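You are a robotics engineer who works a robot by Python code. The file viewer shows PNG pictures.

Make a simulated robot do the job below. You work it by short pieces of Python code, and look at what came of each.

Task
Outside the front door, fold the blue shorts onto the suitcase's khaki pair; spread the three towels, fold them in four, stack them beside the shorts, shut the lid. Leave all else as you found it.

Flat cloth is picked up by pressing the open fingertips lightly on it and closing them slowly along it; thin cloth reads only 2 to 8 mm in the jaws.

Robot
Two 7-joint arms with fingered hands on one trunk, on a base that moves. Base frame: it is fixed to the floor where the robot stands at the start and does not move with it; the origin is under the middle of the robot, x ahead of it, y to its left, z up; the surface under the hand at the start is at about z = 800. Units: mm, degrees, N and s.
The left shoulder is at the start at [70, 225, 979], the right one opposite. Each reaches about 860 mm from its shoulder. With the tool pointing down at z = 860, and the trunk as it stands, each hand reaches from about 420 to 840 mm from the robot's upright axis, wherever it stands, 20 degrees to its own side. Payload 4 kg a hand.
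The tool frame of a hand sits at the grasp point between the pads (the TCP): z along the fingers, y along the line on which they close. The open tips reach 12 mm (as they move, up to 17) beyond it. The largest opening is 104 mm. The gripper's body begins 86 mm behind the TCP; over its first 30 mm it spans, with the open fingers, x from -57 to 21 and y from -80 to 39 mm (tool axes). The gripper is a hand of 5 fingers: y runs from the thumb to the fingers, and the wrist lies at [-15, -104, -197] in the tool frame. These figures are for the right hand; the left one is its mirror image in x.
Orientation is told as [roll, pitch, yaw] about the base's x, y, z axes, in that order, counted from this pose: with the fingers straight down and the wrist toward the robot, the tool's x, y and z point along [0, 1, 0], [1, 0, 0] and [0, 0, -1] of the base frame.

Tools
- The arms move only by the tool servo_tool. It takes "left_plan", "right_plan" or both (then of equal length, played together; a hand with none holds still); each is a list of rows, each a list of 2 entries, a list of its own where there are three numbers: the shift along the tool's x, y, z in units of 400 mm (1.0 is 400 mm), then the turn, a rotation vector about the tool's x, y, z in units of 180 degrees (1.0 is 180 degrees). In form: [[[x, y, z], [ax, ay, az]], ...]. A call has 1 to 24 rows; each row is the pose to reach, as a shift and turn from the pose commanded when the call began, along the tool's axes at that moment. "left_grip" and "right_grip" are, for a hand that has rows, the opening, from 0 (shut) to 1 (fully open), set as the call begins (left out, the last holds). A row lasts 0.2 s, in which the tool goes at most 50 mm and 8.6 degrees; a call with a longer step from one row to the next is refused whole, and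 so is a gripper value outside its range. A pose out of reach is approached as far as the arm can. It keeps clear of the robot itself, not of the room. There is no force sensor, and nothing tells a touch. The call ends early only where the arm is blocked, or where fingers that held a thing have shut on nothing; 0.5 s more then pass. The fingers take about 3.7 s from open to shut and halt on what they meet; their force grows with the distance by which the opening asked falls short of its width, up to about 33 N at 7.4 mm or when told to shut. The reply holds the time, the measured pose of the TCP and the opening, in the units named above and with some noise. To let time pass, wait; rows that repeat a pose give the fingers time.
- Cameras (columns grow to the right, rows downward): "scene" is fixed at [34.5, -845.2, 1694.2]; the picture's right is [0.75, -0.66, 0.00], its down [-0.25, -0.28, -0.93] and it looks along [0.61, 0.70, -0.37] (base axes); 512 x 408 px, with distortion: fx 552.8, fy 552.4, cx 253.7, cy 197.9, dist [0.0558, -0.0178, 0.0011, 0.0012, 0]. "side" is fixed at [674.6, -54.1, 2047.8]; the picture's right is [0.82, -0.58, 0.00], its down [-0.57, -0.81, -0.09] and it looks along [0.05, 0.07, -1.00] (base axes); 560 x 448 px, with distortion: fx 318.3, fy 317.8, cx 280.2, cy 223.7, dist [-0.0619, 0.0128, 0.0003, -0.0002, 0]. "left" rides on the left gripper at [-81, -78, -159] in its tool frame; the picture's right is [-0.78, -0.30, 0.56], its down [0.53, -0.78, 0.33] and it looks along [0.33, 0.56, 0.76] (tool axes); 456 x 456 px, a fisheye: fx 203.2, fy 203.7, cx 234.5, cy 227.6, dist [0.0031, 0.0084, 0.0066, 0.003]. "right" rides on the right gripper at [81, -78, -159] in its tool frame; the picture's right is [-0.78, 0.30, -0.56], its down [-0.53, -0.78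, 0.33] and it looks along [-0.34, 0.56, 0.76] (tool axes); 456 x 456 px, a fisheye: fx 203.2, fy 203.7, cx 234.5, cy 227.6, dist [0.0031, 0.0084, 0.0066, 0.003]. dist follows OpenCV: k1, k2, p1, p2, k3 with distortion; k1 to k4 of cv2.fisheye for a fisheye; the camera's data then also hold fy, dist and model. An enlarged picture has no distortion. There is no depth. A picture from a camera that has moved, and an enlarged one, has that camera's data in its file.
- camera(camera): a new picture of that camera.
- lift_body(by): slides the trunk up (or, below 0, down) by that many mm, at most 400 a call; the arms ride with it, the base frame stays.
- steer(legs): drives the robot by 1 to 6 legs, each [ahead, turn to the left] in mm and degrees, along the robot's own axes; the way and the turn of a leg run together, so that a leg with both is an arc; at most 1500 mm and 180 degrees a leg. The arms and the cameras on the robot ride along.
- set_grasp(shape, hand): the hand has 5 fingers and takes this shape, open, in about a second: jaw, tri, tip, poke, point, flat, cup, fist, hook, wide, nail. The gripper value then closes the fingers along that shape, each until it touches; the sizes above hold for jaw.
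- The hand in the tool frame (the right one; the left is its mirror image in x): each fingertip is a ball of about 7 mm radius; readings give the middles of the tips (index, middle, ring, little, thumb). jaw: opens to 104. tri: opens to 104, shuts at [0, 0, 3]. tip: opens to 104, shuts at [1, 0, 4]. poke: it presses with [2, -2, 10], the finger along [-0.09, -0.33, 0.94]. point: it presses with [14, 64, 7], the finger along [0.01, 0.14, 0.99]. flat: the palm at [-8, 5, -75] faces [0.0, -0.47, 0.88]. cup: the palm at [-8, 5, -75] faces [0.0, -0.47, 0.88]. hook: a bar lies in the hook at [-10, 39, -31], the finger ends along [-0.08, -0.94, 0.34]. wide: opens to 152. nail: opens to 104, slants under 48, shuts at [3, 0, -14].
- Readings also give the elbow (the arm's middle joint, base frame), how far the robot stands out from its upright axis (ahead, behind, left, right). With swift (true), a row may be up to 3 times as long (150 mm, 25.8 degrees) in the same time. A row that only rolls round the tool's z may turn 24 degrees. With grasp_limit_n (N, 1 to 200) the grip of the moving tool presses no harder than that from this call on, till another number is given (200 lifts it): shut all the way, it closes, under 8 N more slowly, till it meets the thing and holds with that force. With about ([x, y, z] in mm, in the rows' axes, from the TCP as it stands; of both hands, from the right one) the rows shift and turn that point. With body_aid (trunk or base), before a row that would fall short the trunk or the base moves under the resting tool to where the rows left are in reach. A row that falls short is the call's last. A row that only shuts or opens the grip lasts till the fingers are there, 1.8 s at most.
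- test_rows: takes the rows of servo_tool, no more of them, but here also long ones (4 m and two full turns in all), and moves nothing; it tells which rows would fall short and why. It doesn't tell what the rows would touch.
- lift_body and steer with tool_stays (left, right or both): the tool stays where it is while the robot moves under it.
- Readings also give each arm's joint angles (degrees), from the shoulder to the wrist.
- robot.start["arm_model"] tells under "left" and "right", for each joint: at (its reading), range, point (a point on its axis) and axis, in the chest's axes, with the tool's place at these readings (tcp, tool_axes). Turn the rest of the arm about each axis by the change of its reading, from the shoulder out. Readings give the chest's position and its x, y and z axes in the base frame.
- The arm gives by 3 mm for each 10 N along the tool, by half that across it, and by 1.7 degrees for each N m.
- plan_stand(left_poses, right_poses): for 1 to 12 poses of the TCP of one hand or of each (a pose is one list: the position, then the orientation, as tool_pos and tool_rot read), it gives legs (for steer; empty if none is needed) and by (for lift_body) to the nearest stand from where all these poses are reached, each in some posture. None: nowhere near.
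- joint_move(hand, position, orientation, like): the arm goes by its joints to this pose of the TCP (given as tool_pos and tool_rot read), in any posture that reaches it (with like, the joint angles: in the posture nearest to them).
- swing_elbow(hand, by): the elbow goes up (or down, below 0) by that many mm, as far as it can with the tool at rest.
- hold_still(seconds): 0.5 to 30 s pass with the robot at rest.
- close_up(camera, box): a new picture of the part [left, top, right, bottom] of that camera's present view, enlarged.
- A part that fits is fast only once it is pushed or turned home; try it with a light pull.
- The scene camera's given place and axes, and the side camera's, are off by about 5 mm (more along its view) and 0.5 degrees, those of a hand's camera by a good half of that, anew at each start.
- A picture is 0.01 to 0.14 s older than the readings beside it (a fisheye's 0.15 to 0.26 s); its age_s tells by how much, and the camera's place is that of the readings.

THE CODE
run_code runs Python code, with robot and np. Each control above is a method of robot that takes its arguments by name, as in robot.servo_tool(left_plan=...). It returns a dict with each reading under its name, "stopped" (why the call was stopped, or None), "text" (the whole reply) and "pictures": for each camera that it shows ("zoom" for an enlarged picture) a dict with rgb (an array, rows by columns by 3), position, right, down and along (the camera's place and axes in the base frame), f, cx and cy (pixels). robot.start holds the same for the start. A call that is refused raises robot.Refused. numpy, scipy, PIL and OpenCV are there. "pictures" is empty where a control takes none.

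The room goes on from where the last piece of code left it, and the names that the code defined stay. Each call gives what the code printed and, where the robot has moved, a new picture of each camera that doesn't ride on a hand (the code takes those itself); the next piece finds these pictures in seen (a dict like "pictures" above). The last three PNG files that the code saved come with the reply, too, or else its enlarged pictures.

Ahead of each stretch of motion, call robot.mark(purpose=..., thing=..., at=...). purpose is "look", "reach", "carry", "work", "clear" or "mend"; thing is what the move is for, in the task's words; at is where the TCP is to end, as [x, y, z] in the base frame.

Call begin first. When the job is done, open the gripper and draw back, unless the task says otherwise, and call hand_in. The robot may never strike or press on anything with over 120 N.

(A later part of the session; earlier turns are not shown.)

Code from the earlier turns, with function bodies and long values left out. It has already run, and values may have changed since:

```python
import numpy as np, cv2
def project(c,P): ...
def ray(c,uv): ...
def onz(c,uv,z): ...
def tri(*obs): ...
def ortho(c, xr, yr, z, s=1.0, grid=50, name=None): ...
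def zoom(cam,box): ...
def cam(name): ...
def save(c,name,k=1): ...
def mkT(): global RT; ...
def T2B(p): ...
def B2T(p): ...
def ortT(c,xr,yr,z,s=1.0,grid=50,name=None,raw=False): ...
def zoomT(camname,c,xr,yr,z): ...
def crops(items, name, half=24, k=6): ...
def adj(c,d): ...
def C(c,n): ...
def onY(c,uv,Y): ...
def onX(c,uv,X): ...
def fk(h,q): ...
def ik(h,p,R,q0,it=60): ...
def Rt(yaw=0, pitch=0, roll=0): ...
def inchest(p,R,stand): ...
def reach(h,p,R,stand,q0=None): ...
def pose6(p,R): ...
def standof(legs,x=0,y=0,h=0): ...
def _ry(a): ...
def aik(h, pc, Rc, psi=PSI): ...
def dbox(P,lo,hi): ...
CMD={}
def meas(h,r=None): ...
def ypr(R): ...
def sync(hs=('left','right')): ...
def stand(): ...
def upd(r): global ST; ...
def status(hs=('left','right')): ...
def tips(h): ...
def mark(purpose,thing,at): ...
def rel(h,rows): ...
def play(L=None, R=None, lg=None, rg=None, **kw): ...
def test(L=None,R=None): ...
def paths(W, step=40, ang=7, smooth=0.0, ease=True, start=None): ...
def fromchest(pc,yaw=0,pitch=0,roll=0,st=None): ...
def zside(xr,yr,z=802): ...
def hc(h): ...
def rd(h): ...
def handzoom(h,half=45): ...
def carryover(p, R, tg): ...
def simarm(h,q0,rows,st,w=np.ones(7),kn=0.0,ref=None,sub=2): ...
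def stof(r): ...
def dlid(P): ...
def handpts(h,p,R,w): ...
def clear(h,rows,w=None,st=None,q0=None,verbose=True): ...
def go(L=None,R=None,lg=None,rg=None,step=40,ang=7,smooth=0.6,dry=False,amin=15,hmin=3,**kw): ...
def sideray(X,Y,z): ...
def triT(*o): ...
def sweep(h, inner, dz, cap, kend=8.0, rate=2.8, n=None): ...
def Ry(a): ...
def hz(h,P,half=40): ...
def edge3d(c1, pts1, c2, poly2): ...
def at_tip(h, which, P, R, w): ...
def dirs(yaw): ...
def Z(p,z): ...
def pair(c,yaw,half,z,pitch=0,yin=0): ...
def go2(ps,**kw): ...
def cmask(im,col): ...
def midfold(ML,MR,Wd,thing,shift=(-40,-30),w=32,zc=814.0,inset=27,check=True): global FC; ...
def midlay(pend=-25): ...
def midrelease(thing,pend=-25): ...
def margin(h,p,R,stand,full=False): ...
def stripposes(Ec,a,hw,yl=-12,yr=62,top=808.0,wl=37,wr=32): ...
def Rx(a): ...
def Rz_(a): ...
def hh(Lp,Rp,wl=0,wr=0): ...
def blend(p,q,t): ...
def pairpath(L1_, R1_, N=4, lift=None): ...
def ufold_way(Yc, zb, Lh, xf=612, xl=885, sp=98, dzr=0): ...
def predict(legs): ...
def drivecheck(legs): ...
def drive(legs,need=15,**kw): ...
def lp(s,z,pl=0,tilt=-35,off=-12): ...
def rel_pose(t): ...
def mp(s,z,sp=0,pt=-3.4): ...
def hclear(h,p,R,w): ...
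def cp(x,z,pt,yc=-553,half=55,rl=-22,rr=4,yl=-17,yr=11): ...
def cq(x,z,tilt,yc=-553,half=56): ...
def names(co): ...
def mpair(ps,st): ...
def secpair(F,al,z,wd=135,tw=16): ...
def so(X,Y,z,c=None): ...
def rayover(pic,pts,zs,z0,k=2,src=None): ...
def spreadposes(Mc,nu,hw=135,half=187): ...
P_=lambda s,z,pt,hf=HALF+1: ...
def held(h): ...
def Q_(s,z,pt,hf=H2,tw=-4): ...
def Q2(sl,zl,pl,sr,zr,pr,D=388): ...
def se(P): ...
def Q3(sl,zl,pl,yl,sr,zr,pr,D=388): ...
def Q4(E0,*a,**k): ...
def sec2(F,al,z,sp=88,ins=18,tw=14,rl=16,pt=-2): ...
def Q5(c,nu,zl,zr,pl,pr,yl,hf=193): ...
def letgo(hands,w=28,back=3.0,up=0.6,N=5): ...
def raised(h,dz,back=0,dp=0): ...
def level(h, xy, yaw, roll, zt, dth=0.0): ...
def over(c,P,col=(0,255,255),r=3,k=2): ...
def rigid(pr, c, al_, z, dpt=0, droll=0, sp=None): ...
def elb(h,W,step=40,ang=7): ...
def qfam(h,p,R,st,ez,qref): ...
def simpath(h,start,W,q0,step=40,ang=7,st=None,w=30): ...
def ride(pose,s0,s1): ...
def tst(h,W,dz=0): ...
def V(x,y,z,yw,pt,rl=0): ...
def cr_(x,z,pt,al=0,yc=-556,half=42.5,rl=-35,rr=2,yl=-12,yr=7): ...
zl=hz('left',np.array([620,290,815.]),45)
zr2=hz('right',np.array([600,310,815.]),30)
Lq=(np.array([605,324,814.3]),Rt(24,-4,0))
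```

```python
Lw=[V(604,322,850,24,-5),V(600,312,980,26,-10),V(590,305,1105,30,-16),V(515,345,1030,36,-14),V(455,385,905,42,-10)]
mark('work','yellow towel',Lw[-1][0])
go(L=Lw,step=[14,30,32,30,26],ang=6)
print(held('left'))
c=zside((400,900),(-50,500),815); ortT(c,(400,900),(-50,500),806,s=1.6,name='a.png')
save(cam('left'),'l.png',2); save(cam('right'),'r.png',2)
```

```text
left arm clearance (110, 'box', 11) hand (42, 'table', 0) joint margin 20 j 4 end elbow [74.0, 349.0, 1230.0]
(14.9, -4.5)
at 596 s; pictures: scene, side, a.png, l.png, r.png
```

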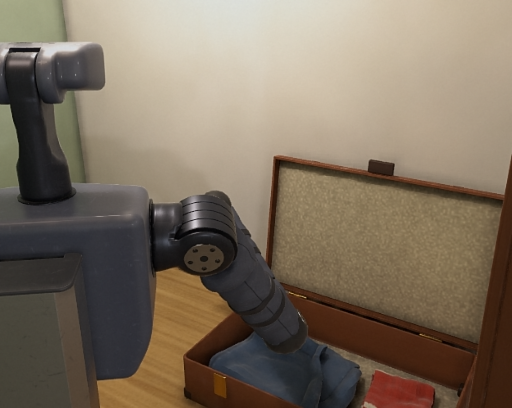

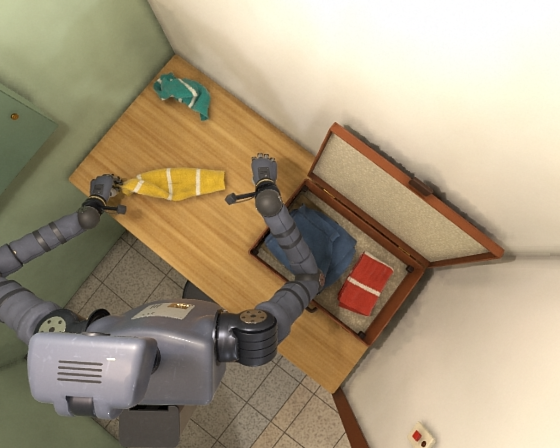

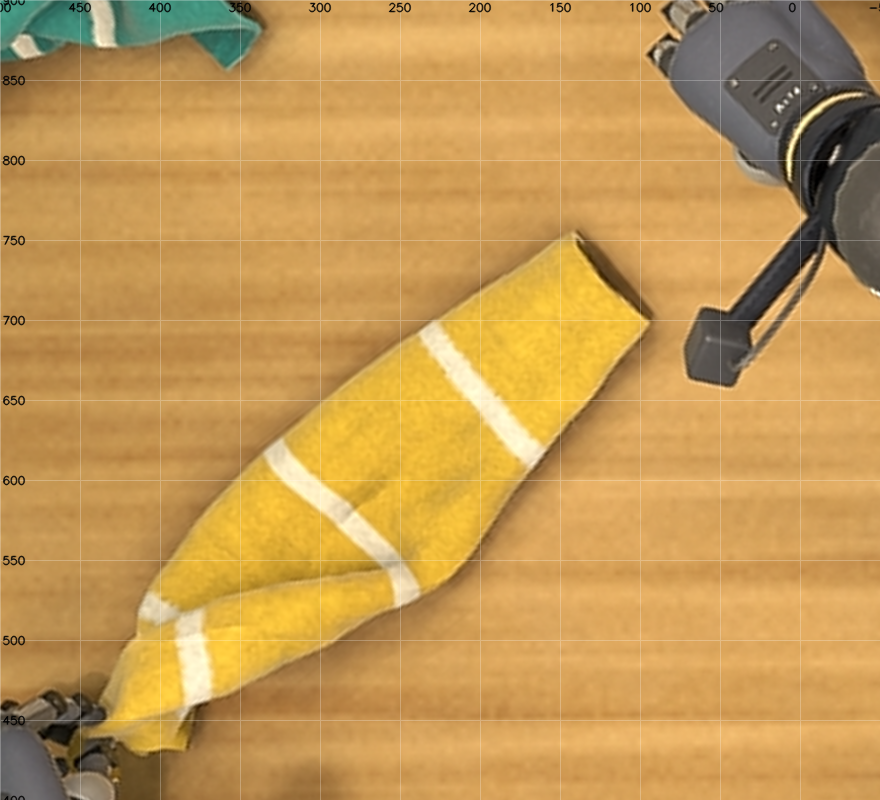

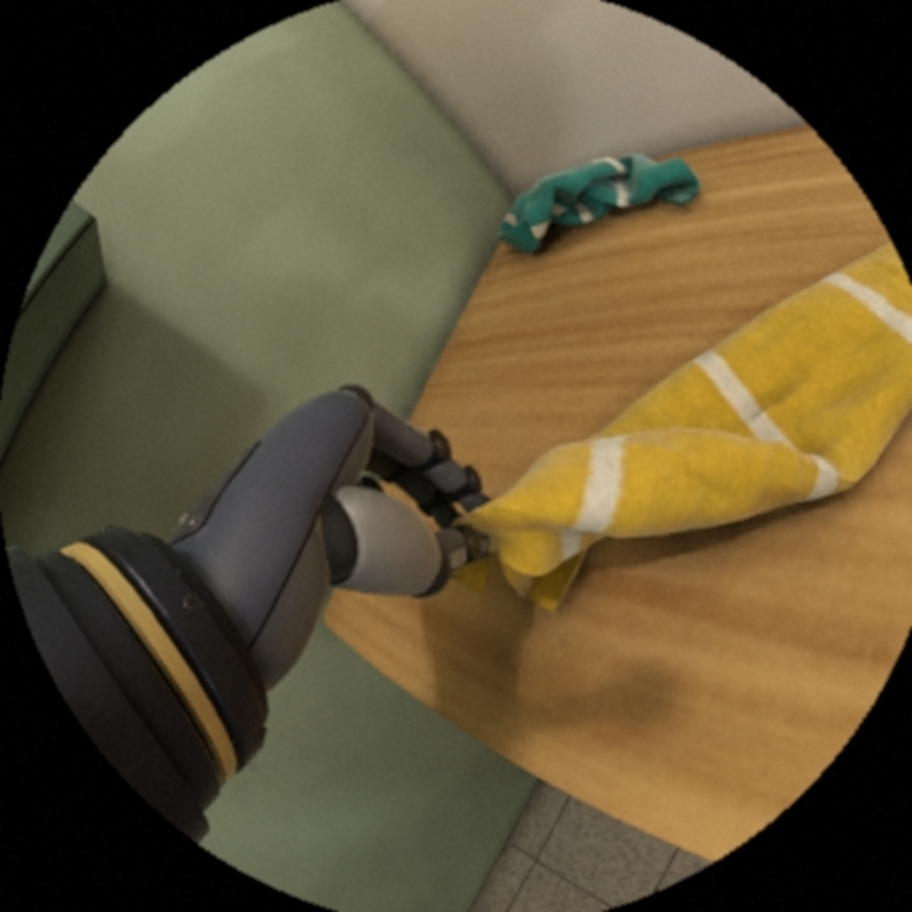

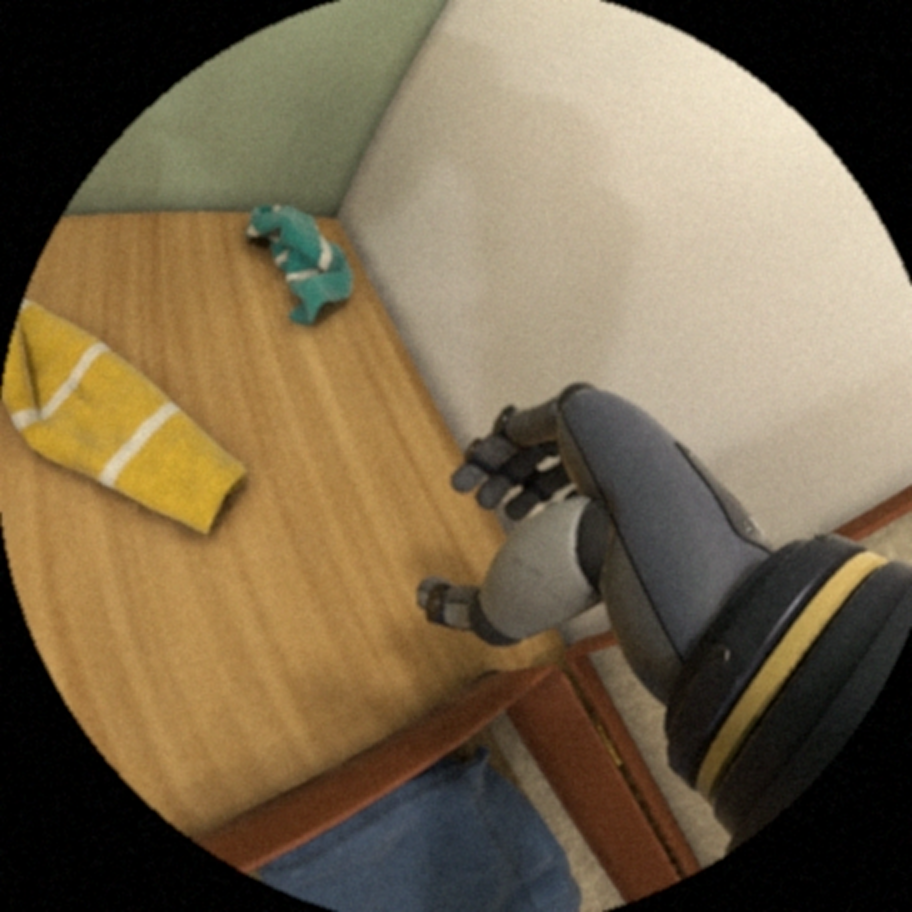

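```python
Lw=[V(520,335,1040,42,-16,-8),V(600,260,1210,40,-28,-22),V(655,205,1350,38,-38,-34)]
print([round(margin('left',*w,stand())) for w in Lw])
Rw=[V(800,-25,1030,43,-8,8),V(810,-35,1025,44,-8,16),V(815,-40,1015,45,-8,25)]
mark('work','yellow towel',Lw[-1][0])
go(L=Lw,R=Rw,step=34,ang=6)
print(held('left'))
cl=cam('left'); cr=cam('right'); save(cl,'l.png',2); save(cr,'r.png',2)
c2=C(zoom('scene',[40,100,300,380]),'scene'); save(c2,'a.png',1.6)
```

```text
[18, 13, 20]
left arm clearance (109, 'box', 12) hand (137, 'table', 0) joint margin 13 j 4 end elbow [196.0, 366.0, 1325.0]
right arm clearance (64, 'front', 16) hand (72, 'lid', 16) joint margin 21 j 4 end elbow [608.0, -399.0, 1024.0]
(14.6, -2.5)
at 601 s; pictures: scene, side, l.png, r.png, a.png
```

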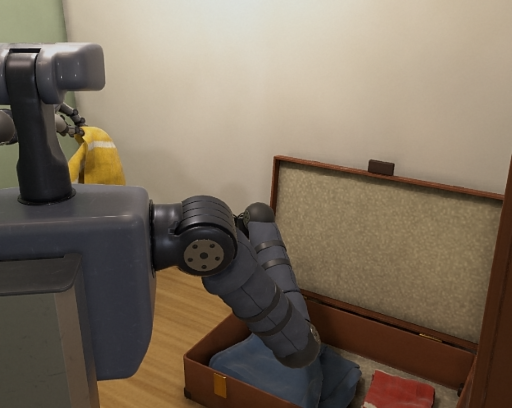

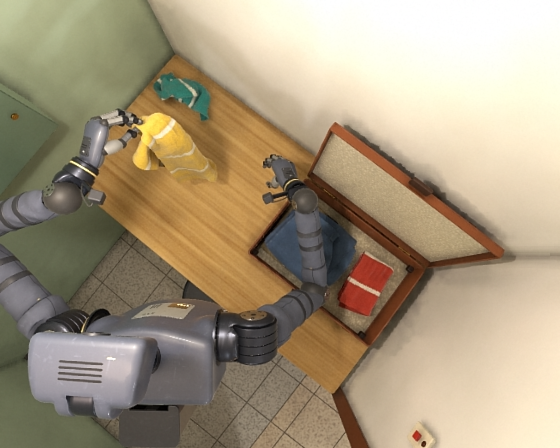

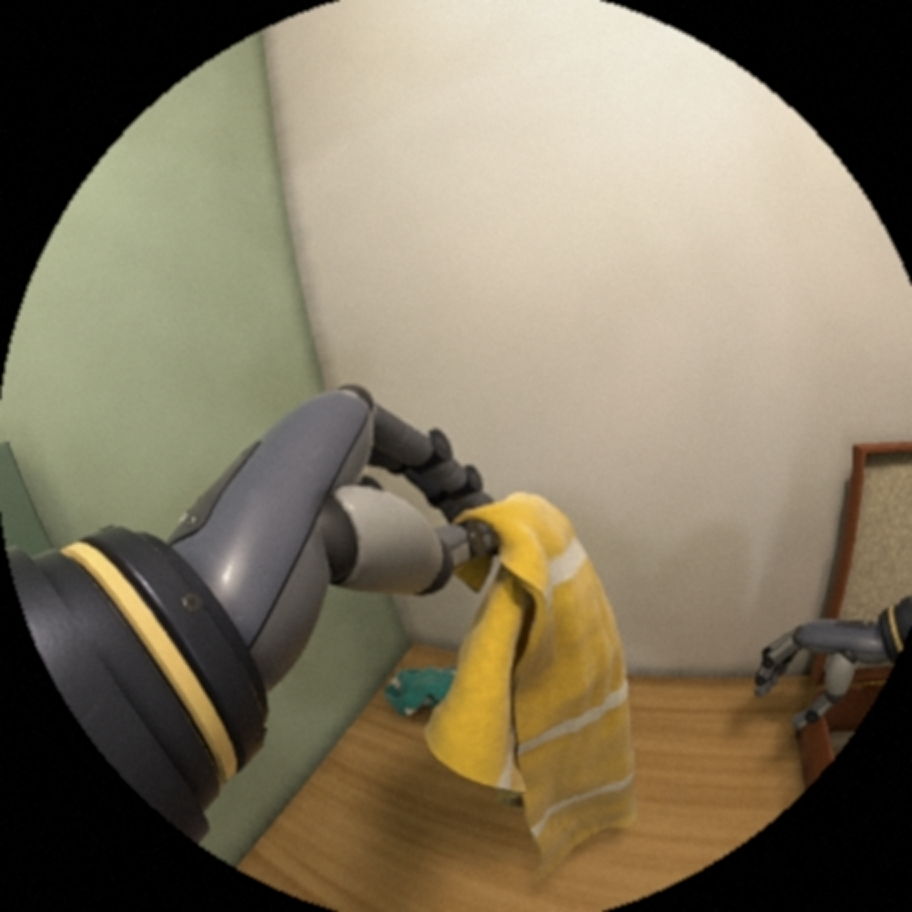

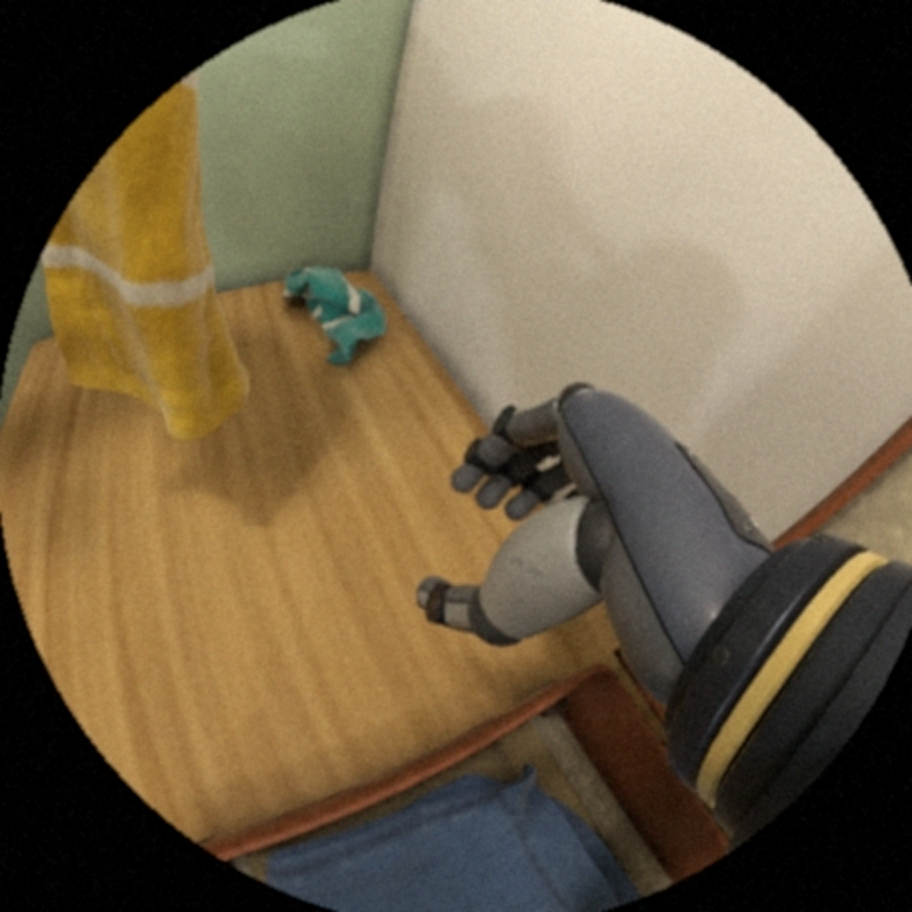

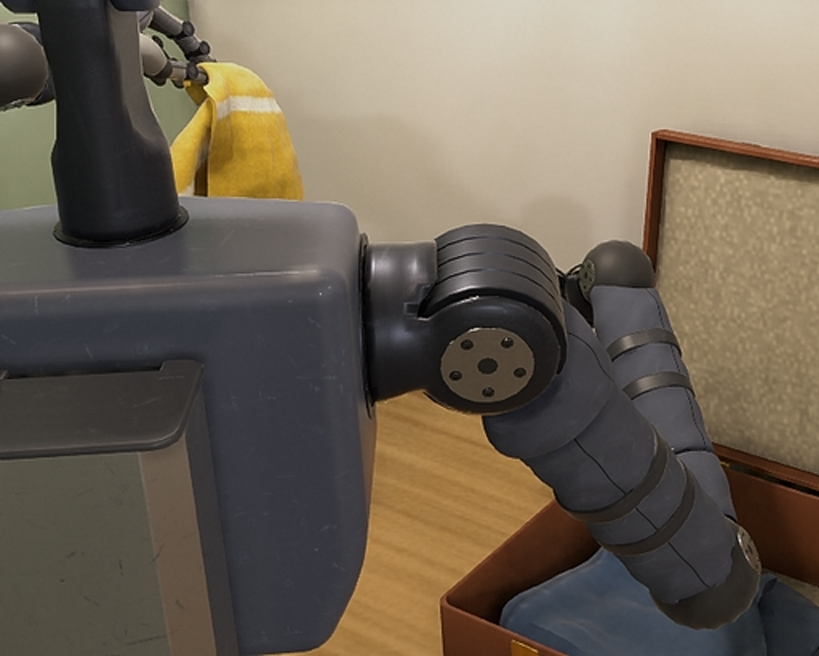

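```python
zl=zoom('left',[205,320,335,450]); save(zl,'l.png',1.9)
zr=zoom('right',[15,110,145,240]); save(zr,'r.png',1.9)
c=C(zoom('side',[120,100,240,196]),'side'); save(c,'a.png',1.7)
```

```text
at 605 s; pictures: l.png, r.png, a.png
```

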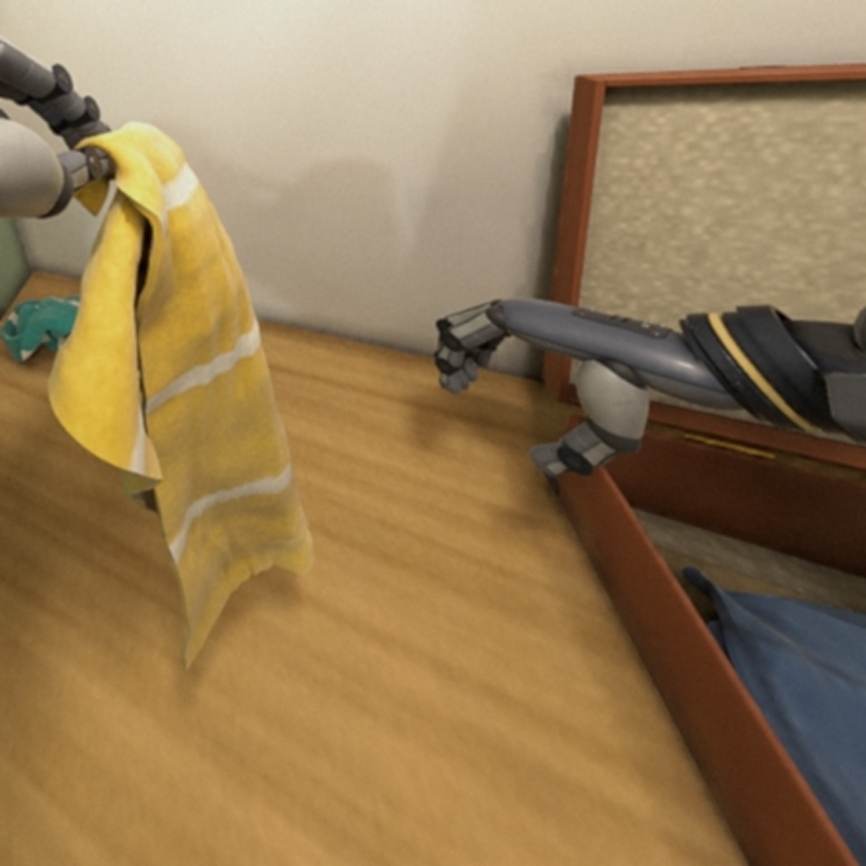

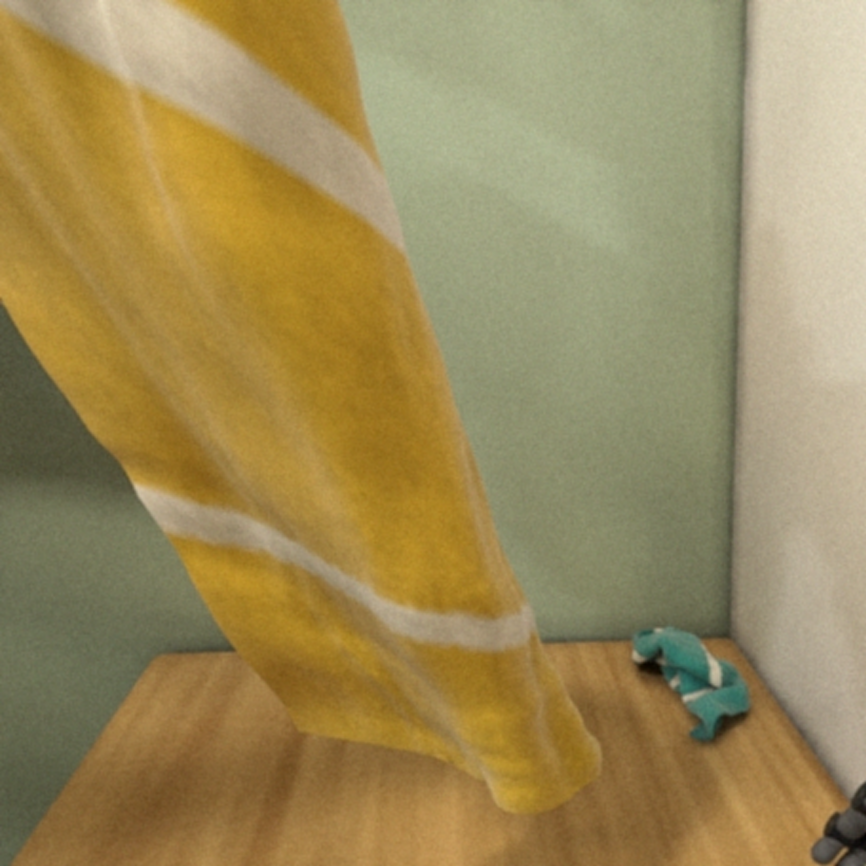

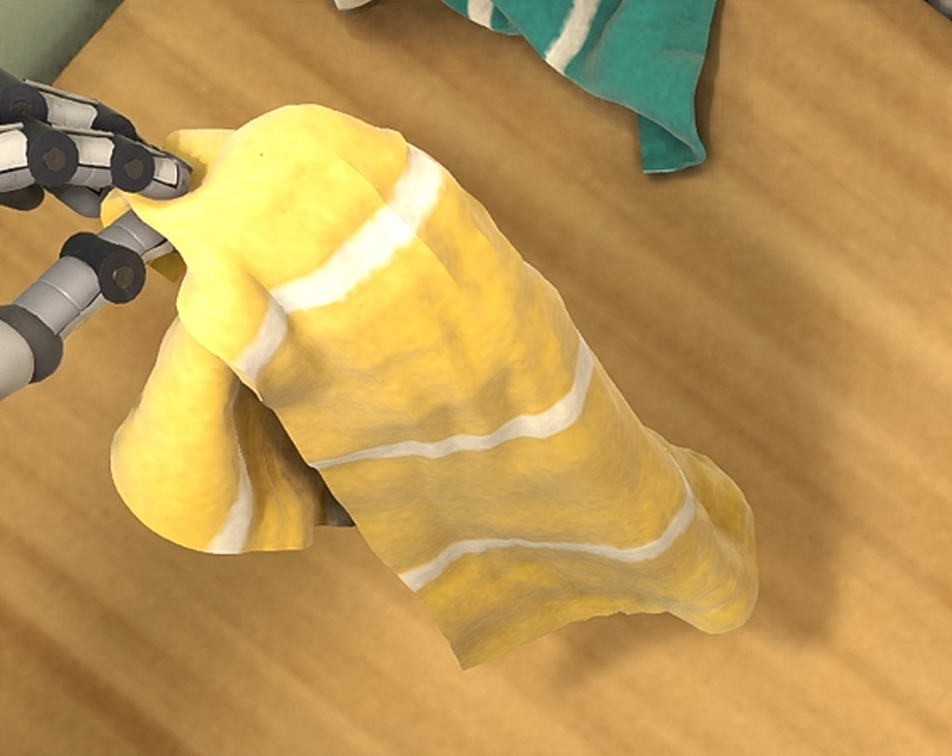

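```python
Cc=triT((zl,(187/1.9,668/1.9)),(zr,(300/1.9,731/1.9)),(c,(463/1.7,670/1.7))); print('C',Cc)
Cs=triT((zl,(176/1.9,553/1.9)),(zr,(145/1.9,497/1.9)),(c,(408/1.7,582/1.7))); print('stripe',Cs)
Cb=triT((zl,(303/1.9,572/1.9)),(zr,(512/1.9,812/1.9)),(c,(722/1.7,634/1.7))); print('bend',Cb)
Cm=triT((zl,(150/1.9,407/1.9)),(c,(313/1.7,465/1.7))); print('mid',Cm)
for uv in ((520,643),(560,625),(620,612)): print(uv,B2T(onz(c,(uv[0]/1.7,uv[1]/1.7),Cc[0][2]-5)).round())
status()
```

```text
C (array([596.2, 184.9, 987.4]), array([2.6, 3.2, 0.6]))
stripe (array([ 612.9,  183.1, 1094.6]), array([0.4, 1.4, 1. ]))
bend (array([681. , 113.8, 961.4]), array([0.9, 0.7, 1.6]))
mid (array([ 626.7,  187.1, 1207.6]), array([1., 1.]))
(520, 643) [622. 175. 982.]
(560, 625) [639. 167. 982.]
(620, 612) [661. 149. 982.]
t 600.3 stand [250.7, -179.9, 39.2, 1297.6]
  left [655.4, 205.2, 1350.5] [38.1, -38.0, -34.2] err [0.4, 0.2, 0.5] w 0.0 elbow [195.0, 367.0, 1329.0] q [96, 48, -75, 124, 36, -55, 93]
  right [814.6, -39.9, 1015.2] [45.2, -8.2, 25.1] err [-0.4, 0.1, 0.2] w 42.8 elbow [608.0, -400.0, 1023.0] q [10, 31, 4, 113, 53, -73, 14]
at 605 s; pictures: none, as the robot has not moved
```

```python
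st=stand(); pl,Rl=CMD['left']; off=Cc[0]-pl; res=[]
for dl in (30,50,70,90):
  for Lxy in ((655,205),(720,140),(760,60),(700,280),(780,200)):
    Lp=(np.array([*Lxy,1350.]),Rz_(dl)@Rl); ml=margin('left',*Lp,st)
    if ml<3: res.append((ml-100,dl,Lxy,0,round(ml),0)); continue
    Cp=Lp[0]+Rz_(dl)@off; u=-25+dl
    for tau in (15,35,55):
      mr=margin('right',Cp+20*dirs(u)[0]+[0,0,20],Rt(u-90,0,90-tau),st)
      res.append((min(ml,mr),dl,Lxy,tau,round(ml),round(mr)))
for r in sorted(res,reverse=True)[:14]: print(r)
print([r[1:5] for r in res if r[3]==0])
```

```text
(7.94041820678773, 50, (720, 140), 55, 8, 11)
(7.890719965536087, 30, (760, 60), 55, 8, 14)
(7.520409748258235, 30, (760, 60), 35, 8, 8)
(6.350004006978328, 50, (780, 200), 35, 11, 6)
(5.939345033566852, 70, (655, 205), 15, 6, 9)
(5.68021434020073, 50, (720, 140), 15, 8, 6)
(5.669358973656985, 70, (655, 205), 55, 6, 6)
(5.352014760180968, 70, (700, 280), 35, 10, 5)
(5.072989737705427, 70, (700, 280), 15, 10, 5)
(4.656126561311794, 30, (720, 140), 55, 22, 5)
(4.628031203427312, 50, (720, 140), 35, 8, 5)
(4.378364001829716, 70, (700, 280), 55, 10, 4)
(4.341946058310077, 70, (655, 205), 35, 6, 4)
(3.4979262119477017, 50, (780, 200), 55, 11, 3)
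[(50, (760, 60), 0, -5), (70, (720, 140), 0, -5), (70, (760, 60), 0, -18), (70, (780, 200), 0, -3), (90, (655, 205), 0, -5), (90, (720, 140), 0, -16), (90, (760, 60), 0, -99), (90, (700, 280), 0, -1), (90, (780, 200), 0, -99)]
at 605 s; pictures: none, as the robot has not moved
```

```python
res=[]
for zt in (1280,1350):
 for dl in (25,45,65):
  for Lxy in ((720,140),(760,60),(700,230),(790,130),(660,120)):
    bl=max((margin('left',np.array([*Lxy,zt]),Rt(38+dl,pt,rl),st),pt,rl) for pt in (-38,-20) for rl in (-34,-55))
    Cp=np.array([*Lxy,zt])+Rz_(dl)@off; u=-25+dl
    for tau in (25,45):
      br=max((margin('right',Cp+20*dirs(u)[0]+[0,0,20],Rt(u-90+dy,0,90-tau),st),dy) for dy in (0,22))
      res.append((round(min(bl[0],br[0]),1),zt,dl,Lxy,tau,np.round(bl).tolist(),np.round(br).tolist()))
for r in sorted(res,reverse=True)[:12]: print(r)
```

```text
(16.0, 1280, 45, (790, 130), 45, [16.0, -20.0, -55.0], [16.0, 22.0])
(15.5, 1350, 65, (700, 230), 25, [16.0, -20.0, -34.0], [21.0, 22.0])
(15.5, 1350, 45, (790, 130), 45, [16.0, -20.0, -55.0], [16.0, 22.0])
(14.6, 1280, 65, (700, 230), 45, [15.0, -20.0, -34.0], [19.0, 22.0])
(14.6, 1280, 65, (700, 230), 25, [15.0, -20.0, -34.0], [15.0, 22.0])
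(14.2, 1350, 45, (790, 130), 25, [16.0, -20.0, -55.0], [14.0, 22.0])
(13.4, 1350, 45, (720, 140), 45, [20.0, -20.0, -55.0], [13.0, 22.0])
(13.3, 1280, 45, (720, 140), 45, [17.0, -20.0, -55.0], [13.0, 22.0])
(13.1, 1350, 65, (700, 230), 45, [16.0, -20.0, -34.0], [13.0, 22.0])
(12.6, 1350, 25, (760, 60), 45, [22.0, -20.0, -55.0], [13.0, 22.0])
(12.3, 1280, 25, (760, 60), 45, [22.0, -20.0, -55.0], [12.0, 22.0])
(11.8, 1280, 45, (790, 130), 25, [16.0, -20.0, -55.0], [12.0, 22.0])
at 605 s; pictures: none, as the robot has not moved
```

```python
Lp=V(705,235,1315,103,-22,-34); Cp=Lp[0]+Rz_(65)@off; print(Cp.round())
Rr=Rt(-32,0,58); Rpre=(Cp+[0,0,22]-62*Rr[:,2],Rr); print(Rpre[0].round(),margin('right',*Rpre,st,True))
Lw=[V(685,225,1335,70,-30,-34),Lp]; Rw=[V(745,20,1015,8,-4,42),Rpre]
go(L=Lw,R=Rw,rg=50,step=30,ang=6,dry=True)
```

```text
[698. 173. 952.]
[ 671.  129. 1007.] (10.4, {'q': [28.0, 11.0, -66.0, 110.0, -36.0, -105.0, 145.0], 'psi': 35, 'ok': [20.0, 130.0], 'E': [600.0, -241.0, 1012.0], 'd': 401, 'cm': 40, 'rm': 51})
left arm clearance (113, 'box', 0) hand (265, 'box', 0) joint margin 0 j 6 end elbow [393.0, 263.0, 1376.0]
right arm clearance (26, 'front', 3) hand (77, 'lid', 0) joint margin 0 j 2 end elbow [334.0, -225.0, 999.0]
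ok 15 rows
at 605 s; pictures: scene, side
```

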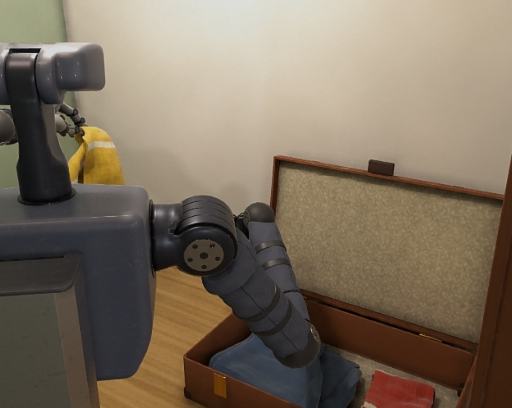

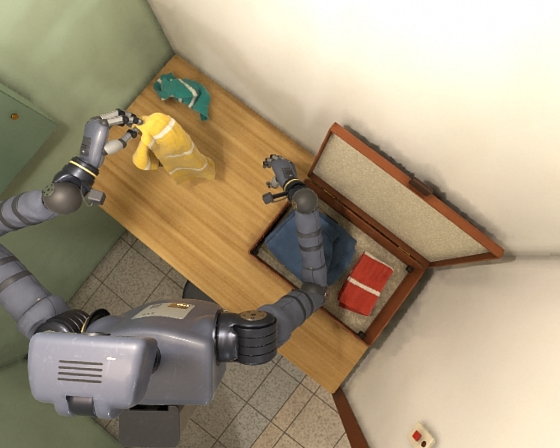

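```python
for ez in (1100,1160,1220):
    q,E_=qfam('right',*CMD['right'],st,ez,None); print(E_.round()); simpath('right',CMD['right'],Rw+[(Rpre[0]+72*Rr[:,2],Rr)],q,w=50)
```

```text
[ 663. -473. 1108.]
right arm clearance (28, 'front', 6) hand (78, 'lid', 0) joint margin 5 j 2 end elbow [412.0, -195.0, 990.0]
   elbows [[657, -472, 1101], [588, -421, 1020], [471, -321, 968], [389, -224, 984]] q [5, -18, -30, 93, -65, -65, 125]
[ 690. -492. 1166.]
right arm clearance (23, 'front', 8) hand (78, 'lid', 0) joint margin 14 j 4 end elbow [476.0, -210.0, 984.0]
   elbows [[687, -491, 1160], [638, -452, 1068], [541, -348, 983], [461, -240, 975]] q [13, -8, -41, 93, -55, -77, 132]
[ 714. -493. 1229.]
right arm clearance (39, 'front', 12) hand (78, 'lid', 0) joint margin 14 j 4 end elbow [578.0, -214.0, 1010.0]
   elbows [[713, -493, 1225], [702, -466, 1155], [655, -364, 1046], [579, -240, 1003]] q [28, 5, -60, 93, -38, -92, 146]
at 605 s; pictures: none, as the robot has not moved
```

```python
mark('reach','yellow towel',Cp+[0,0,22])
upd(robot.swing_elbow(hand='right',by=240.0)); sync(['right'])
go(L=Lw,R=Rw,rg=52,step=30,ang=6)
status(); print(held('left'))
cl=cam('left'); cr=cam('right'); save(cl,'l.png',2); save(cr,'r.png',2)
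c=C(zoom('side',[130,100,250,196]),'side'); save(c,'a.png',1.7)
```

```text
left arm clearance (113, 'box', 0) hand (265, 'box', 0) joint margin 0 j 6 end elbow [393.0, 263.0, 1376.0]
right arm clearance (84, 'front', 14) hand (77, 'lid', 0) joint margin 6 j 6 end elbow [634.0, -232.0, 1036.0]
t 611.5 stand [250.9, -179.7, 39.2, 1297.9]
  left [705.4, 235.5, 1314.5] [102.8, -22.2, -33.7] err [0.4, 0.5, -0.5] w 0.0 elbow [383.0, 256.0, 1413.0] q [111, 8, -93, 92, 46, -115, 136]
  right [671.1, 128.8, 1006.7] [-32.4, -0.2, 57.9] err [0.6, 0.2, -0.6] w 50.2 elbow [609.0, -238.0, 1019.0] q [30, 11, -68, 110, -34, -106, 146]
(15.0, -2.7)
at 612 s; pictures: scene, side, l.png, r.png, a.png
```

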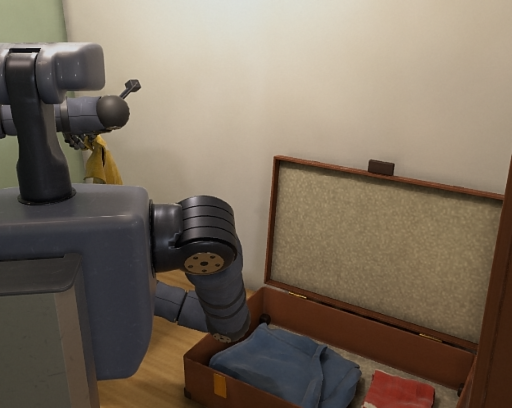

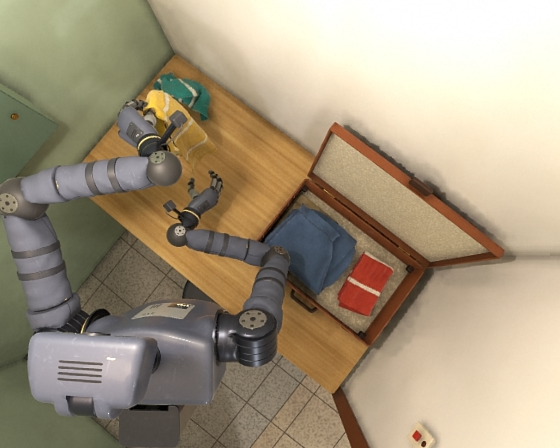

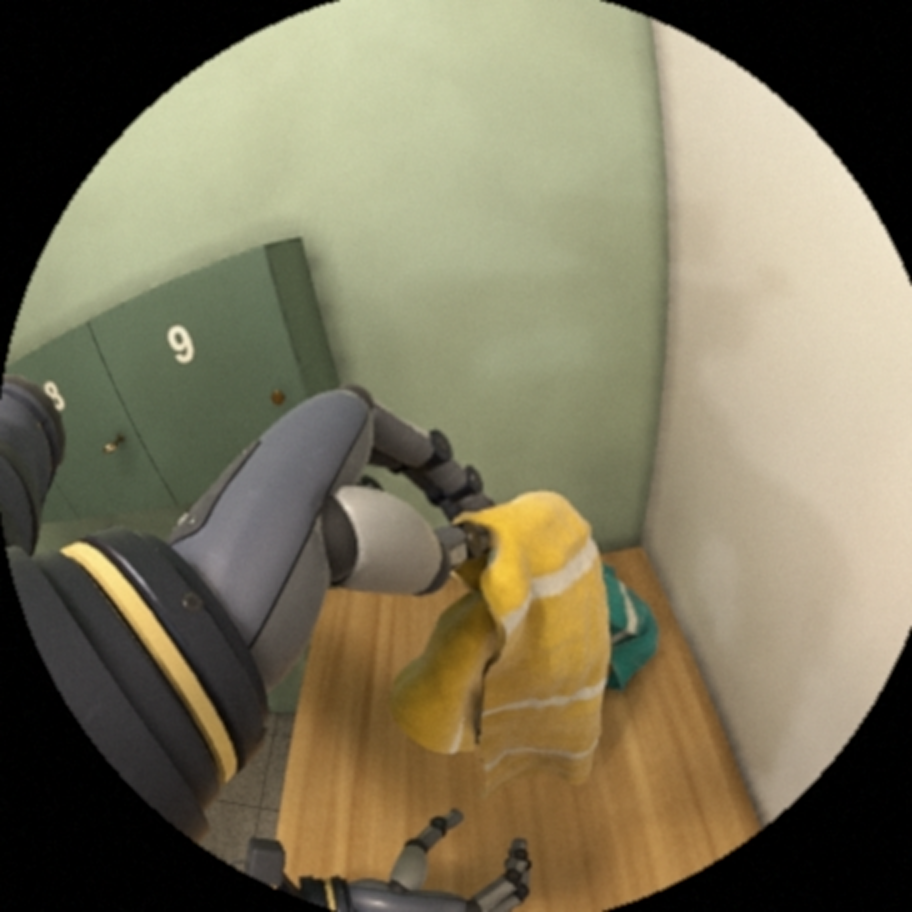

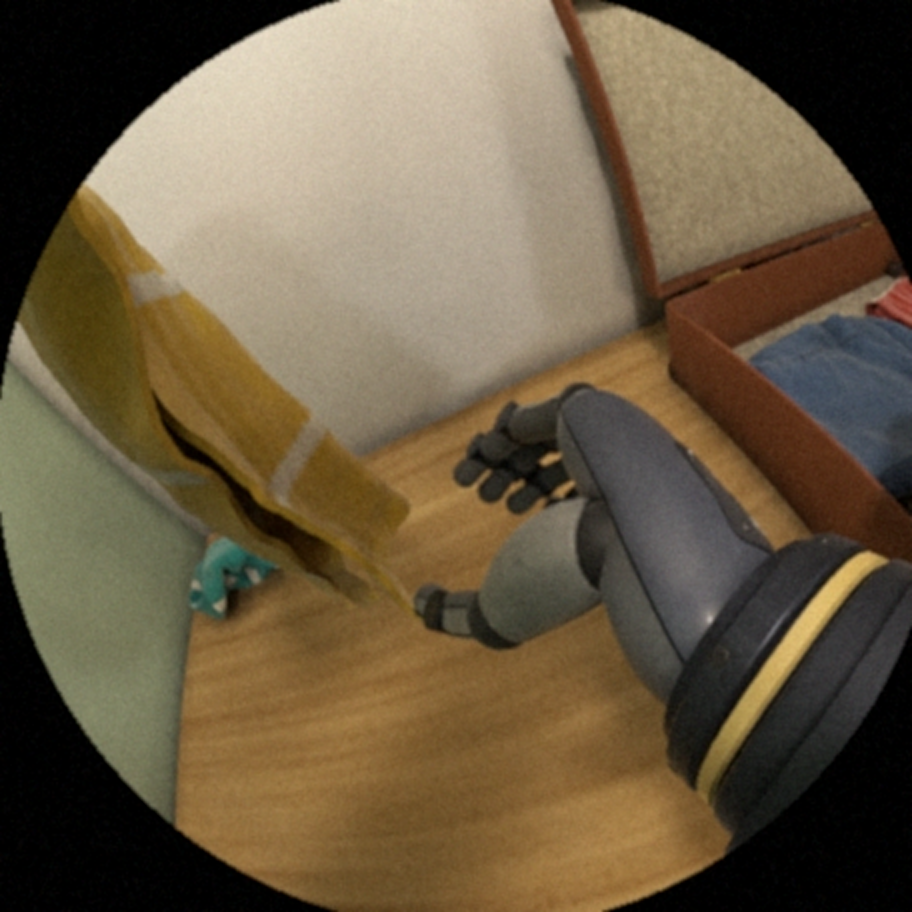

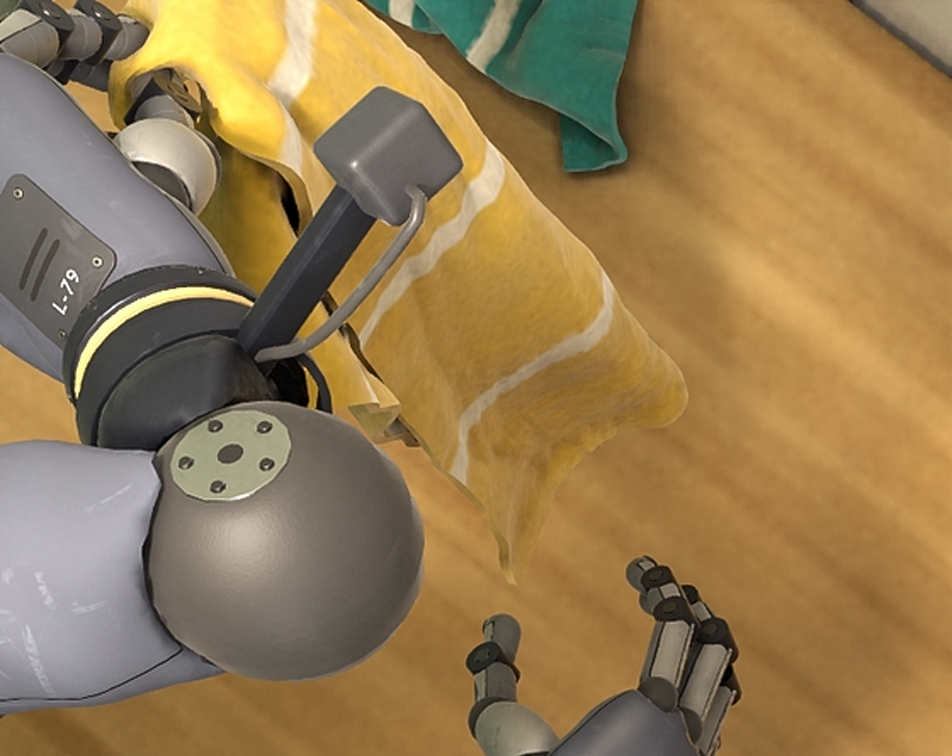

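```python
import time
time.sleep(2.5)
zr=zoom('right',[150,240,250,340]); zl=zoom('left',[205,350,305,450]); c=C(zoom('side',[170,145,230,193]),'side')
save(zr,'r.png',1.6); save(zl,'l.png',1.6); save(c,'a.png',1.4)
```

```text
at 613 s; pictures: r.png, l.png, a.png
```

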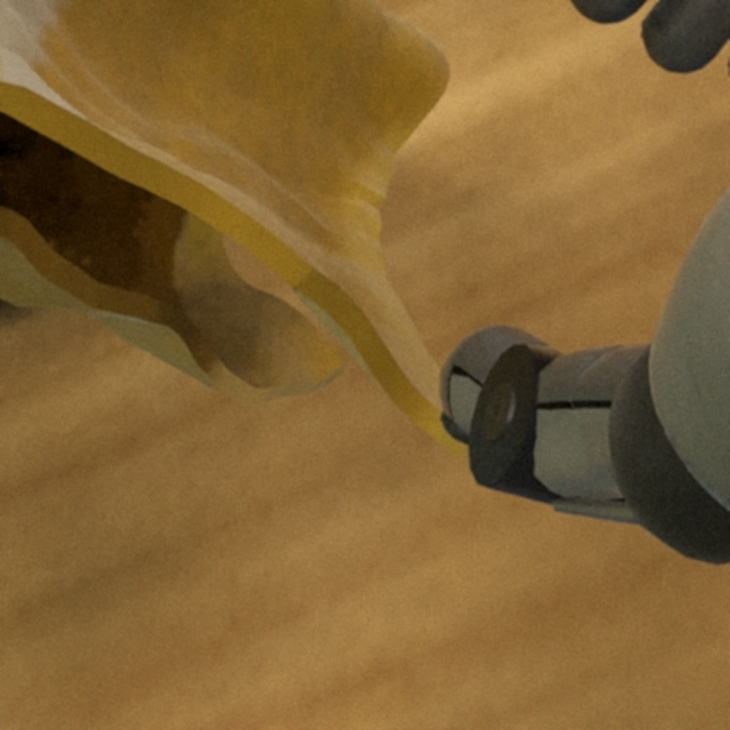

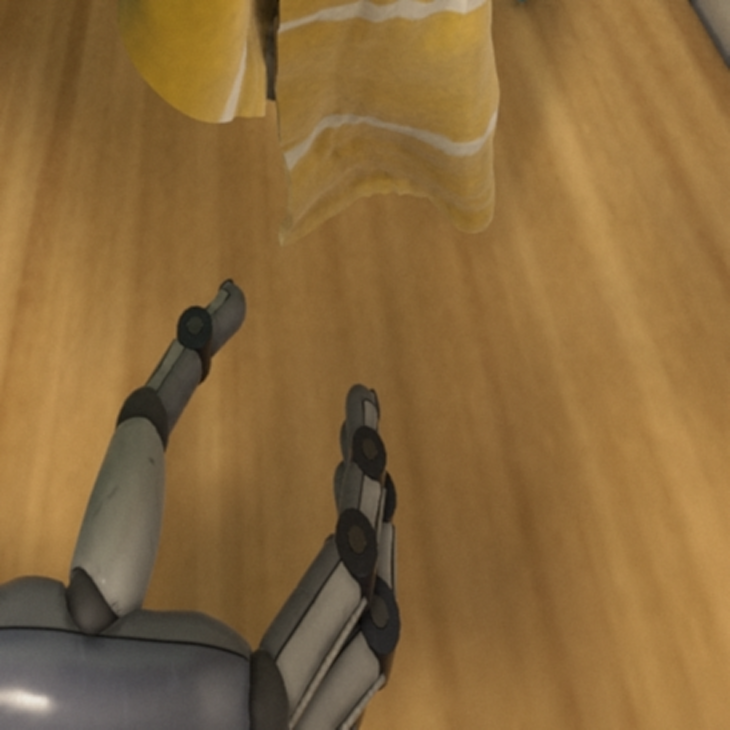

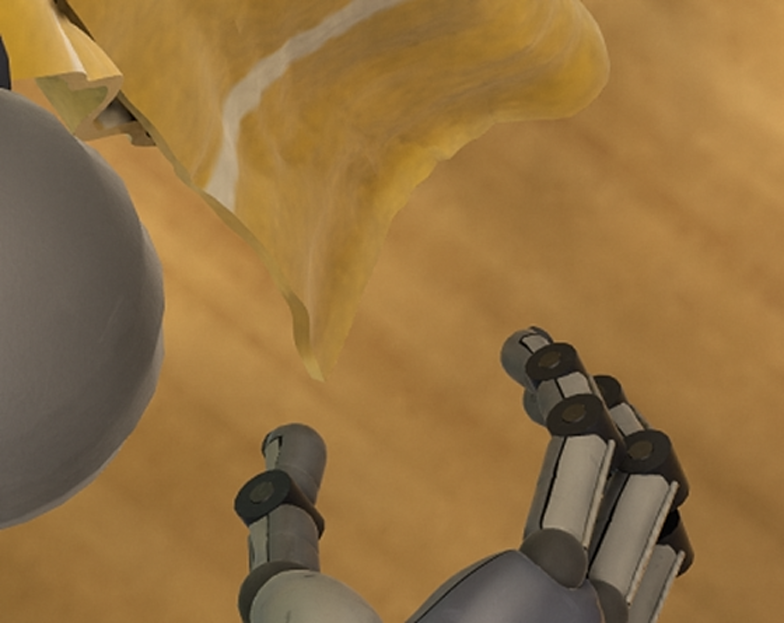

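```python
Cc=triT((zl,(281/1.6,245/1.6)),(zr,(470/1.6,452/1.6)),(c,(322/1.4,381/1.4))); print('C',Cc)
print(triT((zl,(281/1.6,245/1.6)),(c,(322/1.4,381/1.4))))
Cs=triT((zl,(288/1.6,162/1.6)),(zr,(15/1.6,85/1.6)),(c,(218/1.4,203/1.4))); print('stripe',Cs)
Ce=triT((zr,(305/1.6,280/1.6)),(c,(287/1.4,295/1.4))); print('edge',Ce)
Cb=triT((zr,(385/1.6,200/1.6)),(c,(440/1.4,160/1.4)),(zl,(385/1.6,192/1.6))); print('short',Cb)
pr,Rr_=meas('right'); print('in tool',[((P[0]-pr)@Rr_).round() for P in (Cc,Ce,Cs,Cb)])
```

```text
C (array([662.2, 177.3, 949.7]), array([2.6, 3.6, 1.2]))
(array([663.4, 173. , 959.4]), array([0.4, 0.4]))
stripe (array([ 678.2,  186.3, 1061.4]), array([3.2, 4.9, 1.8]))
edge (array([ 673.2,  181.2, 1002.5]), array([2., 2.]))
short (array([729. , 193.6, 944.9]), array([1.5, 3.4, 2.8]))
in tool [array([-29., -34.,  61.]), array([ 21., -26.,  41.]), array([ 74., -25.,  15.]), array([ -7.,  14., 105.])]
at 613 s; pictures: none, as the robot has not moved
```

```python
Rg_=Rt(-38,0,56); P=np.array([686.5,184.5,975.]); T_=P-3*Rg_[:,2]-3*Rg_[:,1]
Rw=[(T_-40*Rg_[:,2],Rg_),(T_,Rg_)]
print(margin('right',*Rw[0],st),margin('right',*Rw[1],st))
mark('reach','yellow towel',T_)
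go(R=Rw,step=[16,12],ang=4)
save(zoom('right',[150,200,300,350]),'a.png',1.3)
play(R=[CMD['right']]*4,rg=0)
print(rd('right'),held('right')); save(zoom('right',[150,200,300,350]),'b.png',1.3)
save(C(zoom('side',[170,135,230,183]),'side'),'c.png',1.2)
```

```text
9.24647498716108 10.766301782227785
right arm clearance (57, 'front', 1) hand (154, 'table', 6) joint margin 6 j 6 end elbow [584.0, -180.0, 1026.0]
r cmdz 976.7 err [0.3, 0.0, -1.1] rot [-0.1, -0.2, -0.0] w 0.0 tipz [5.9, 4.6, 0.8, -11.5, 2.6] tipy [6.0, 2.8, -5.2] (11.2, -5.2)
at 618 s; pictures: scene, side, a.png, b.png, c.png
```

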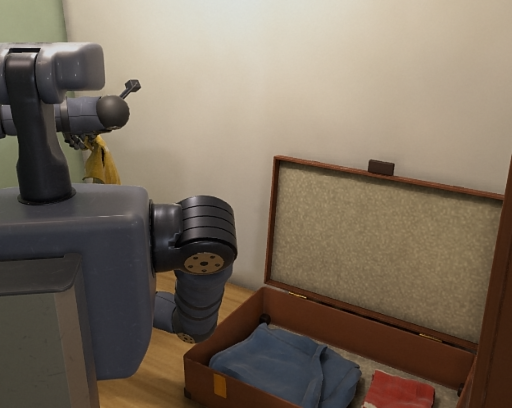

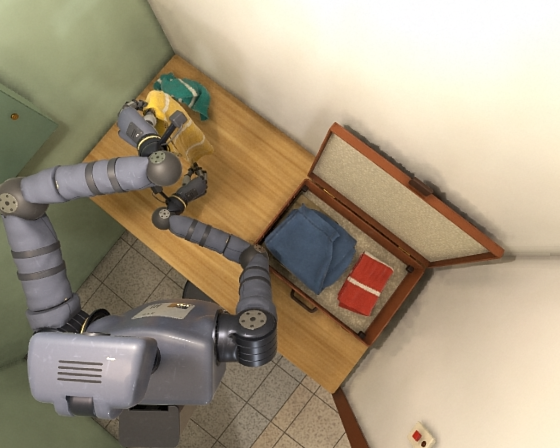

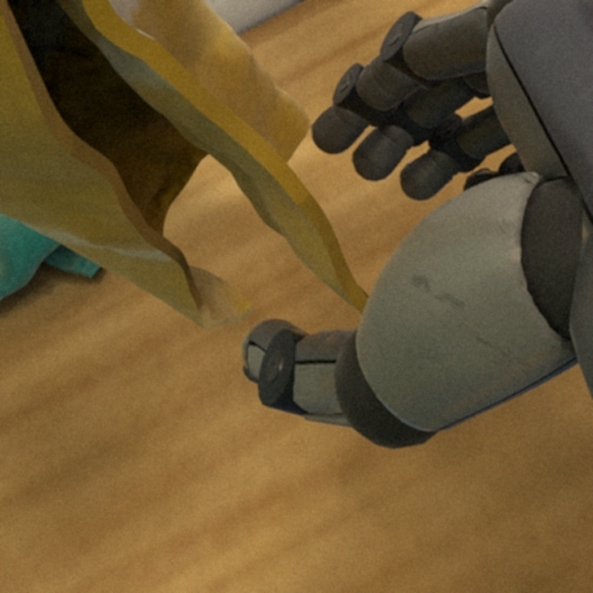

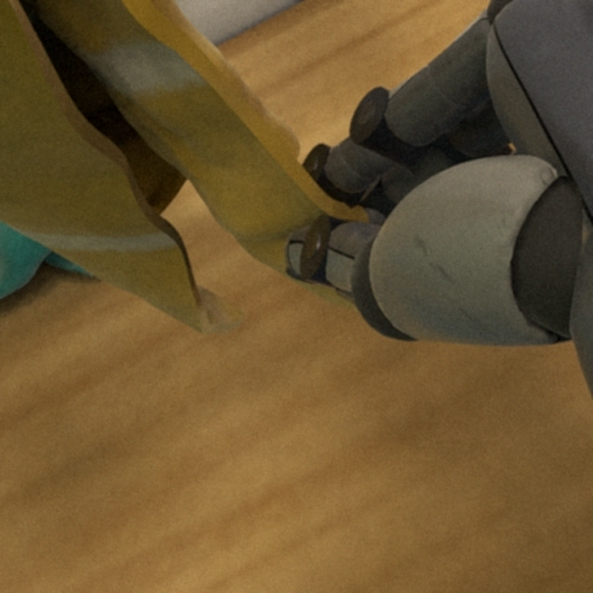

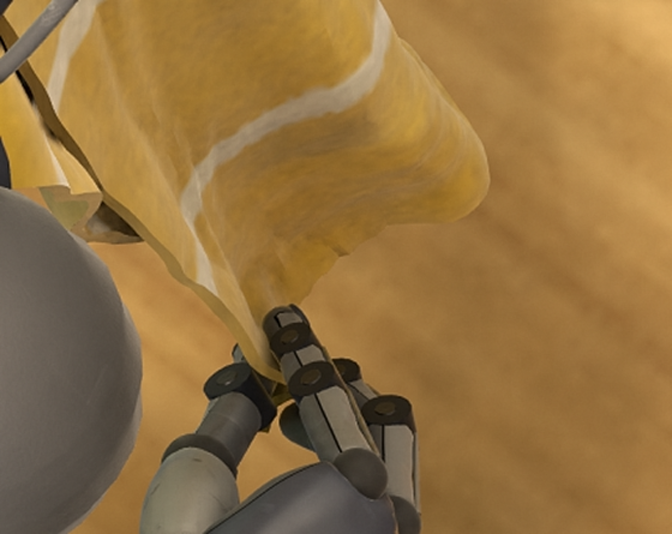

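```python
NN=np.array([560,150,0.]); NA=40; n,e=dirs(NA)
def H_(s,z,pt,hf=192,rl=-6,rr=10,tw=0):
    c_=NN+s*n+[0,0,z]; return (c_-hf*e,Rt(NA+tw,pt,rl)),(c_+hf*e,Rt(NA-tw,pt,rr))
hang=H_(235,1115,-18,188)
Lw=[V(675,330,1255,78,-22,-24),hang[0]]; Rw=[V(775,160,1040,-2,-6,38),hang[1]]
o=paths({'left':Lw,'right':Rw},26,5,0.6); print([round(np.linalg.norm(a[0]-b[0])) for a,b in zip(o['left'],o['right'])])
mark('work','yellow towel',hang[1][0])
go(L=Lw,R=Rw,step=26,ang=5)
print(held('left'),held('right'))
cl=cam('left'); cr=cam('right'); save(cl,'l.png',2); save(cr,'r.png',2)
```

```text
[336, 324, 314, 305, 298, 293, 291, 290, 290, 289, 290, 293, 300, 309, 320, 334, 350, 367, 376]
left arm clearance (108, 'box', 18) hand (69, 'box', 18) joint margin 1 j 6 end elbow [170.0, 367.0, 1331.0]
right arm clearance (56, 'front', 0) hand (106, 'wallB', 18) joint margin 14 j 6 end elbow [757.0, -282.0, 1186.0]
(14.8, -3.3) (9.1, -3.1)
at 623 s; pictures: scene, side, l.png, r.png
```

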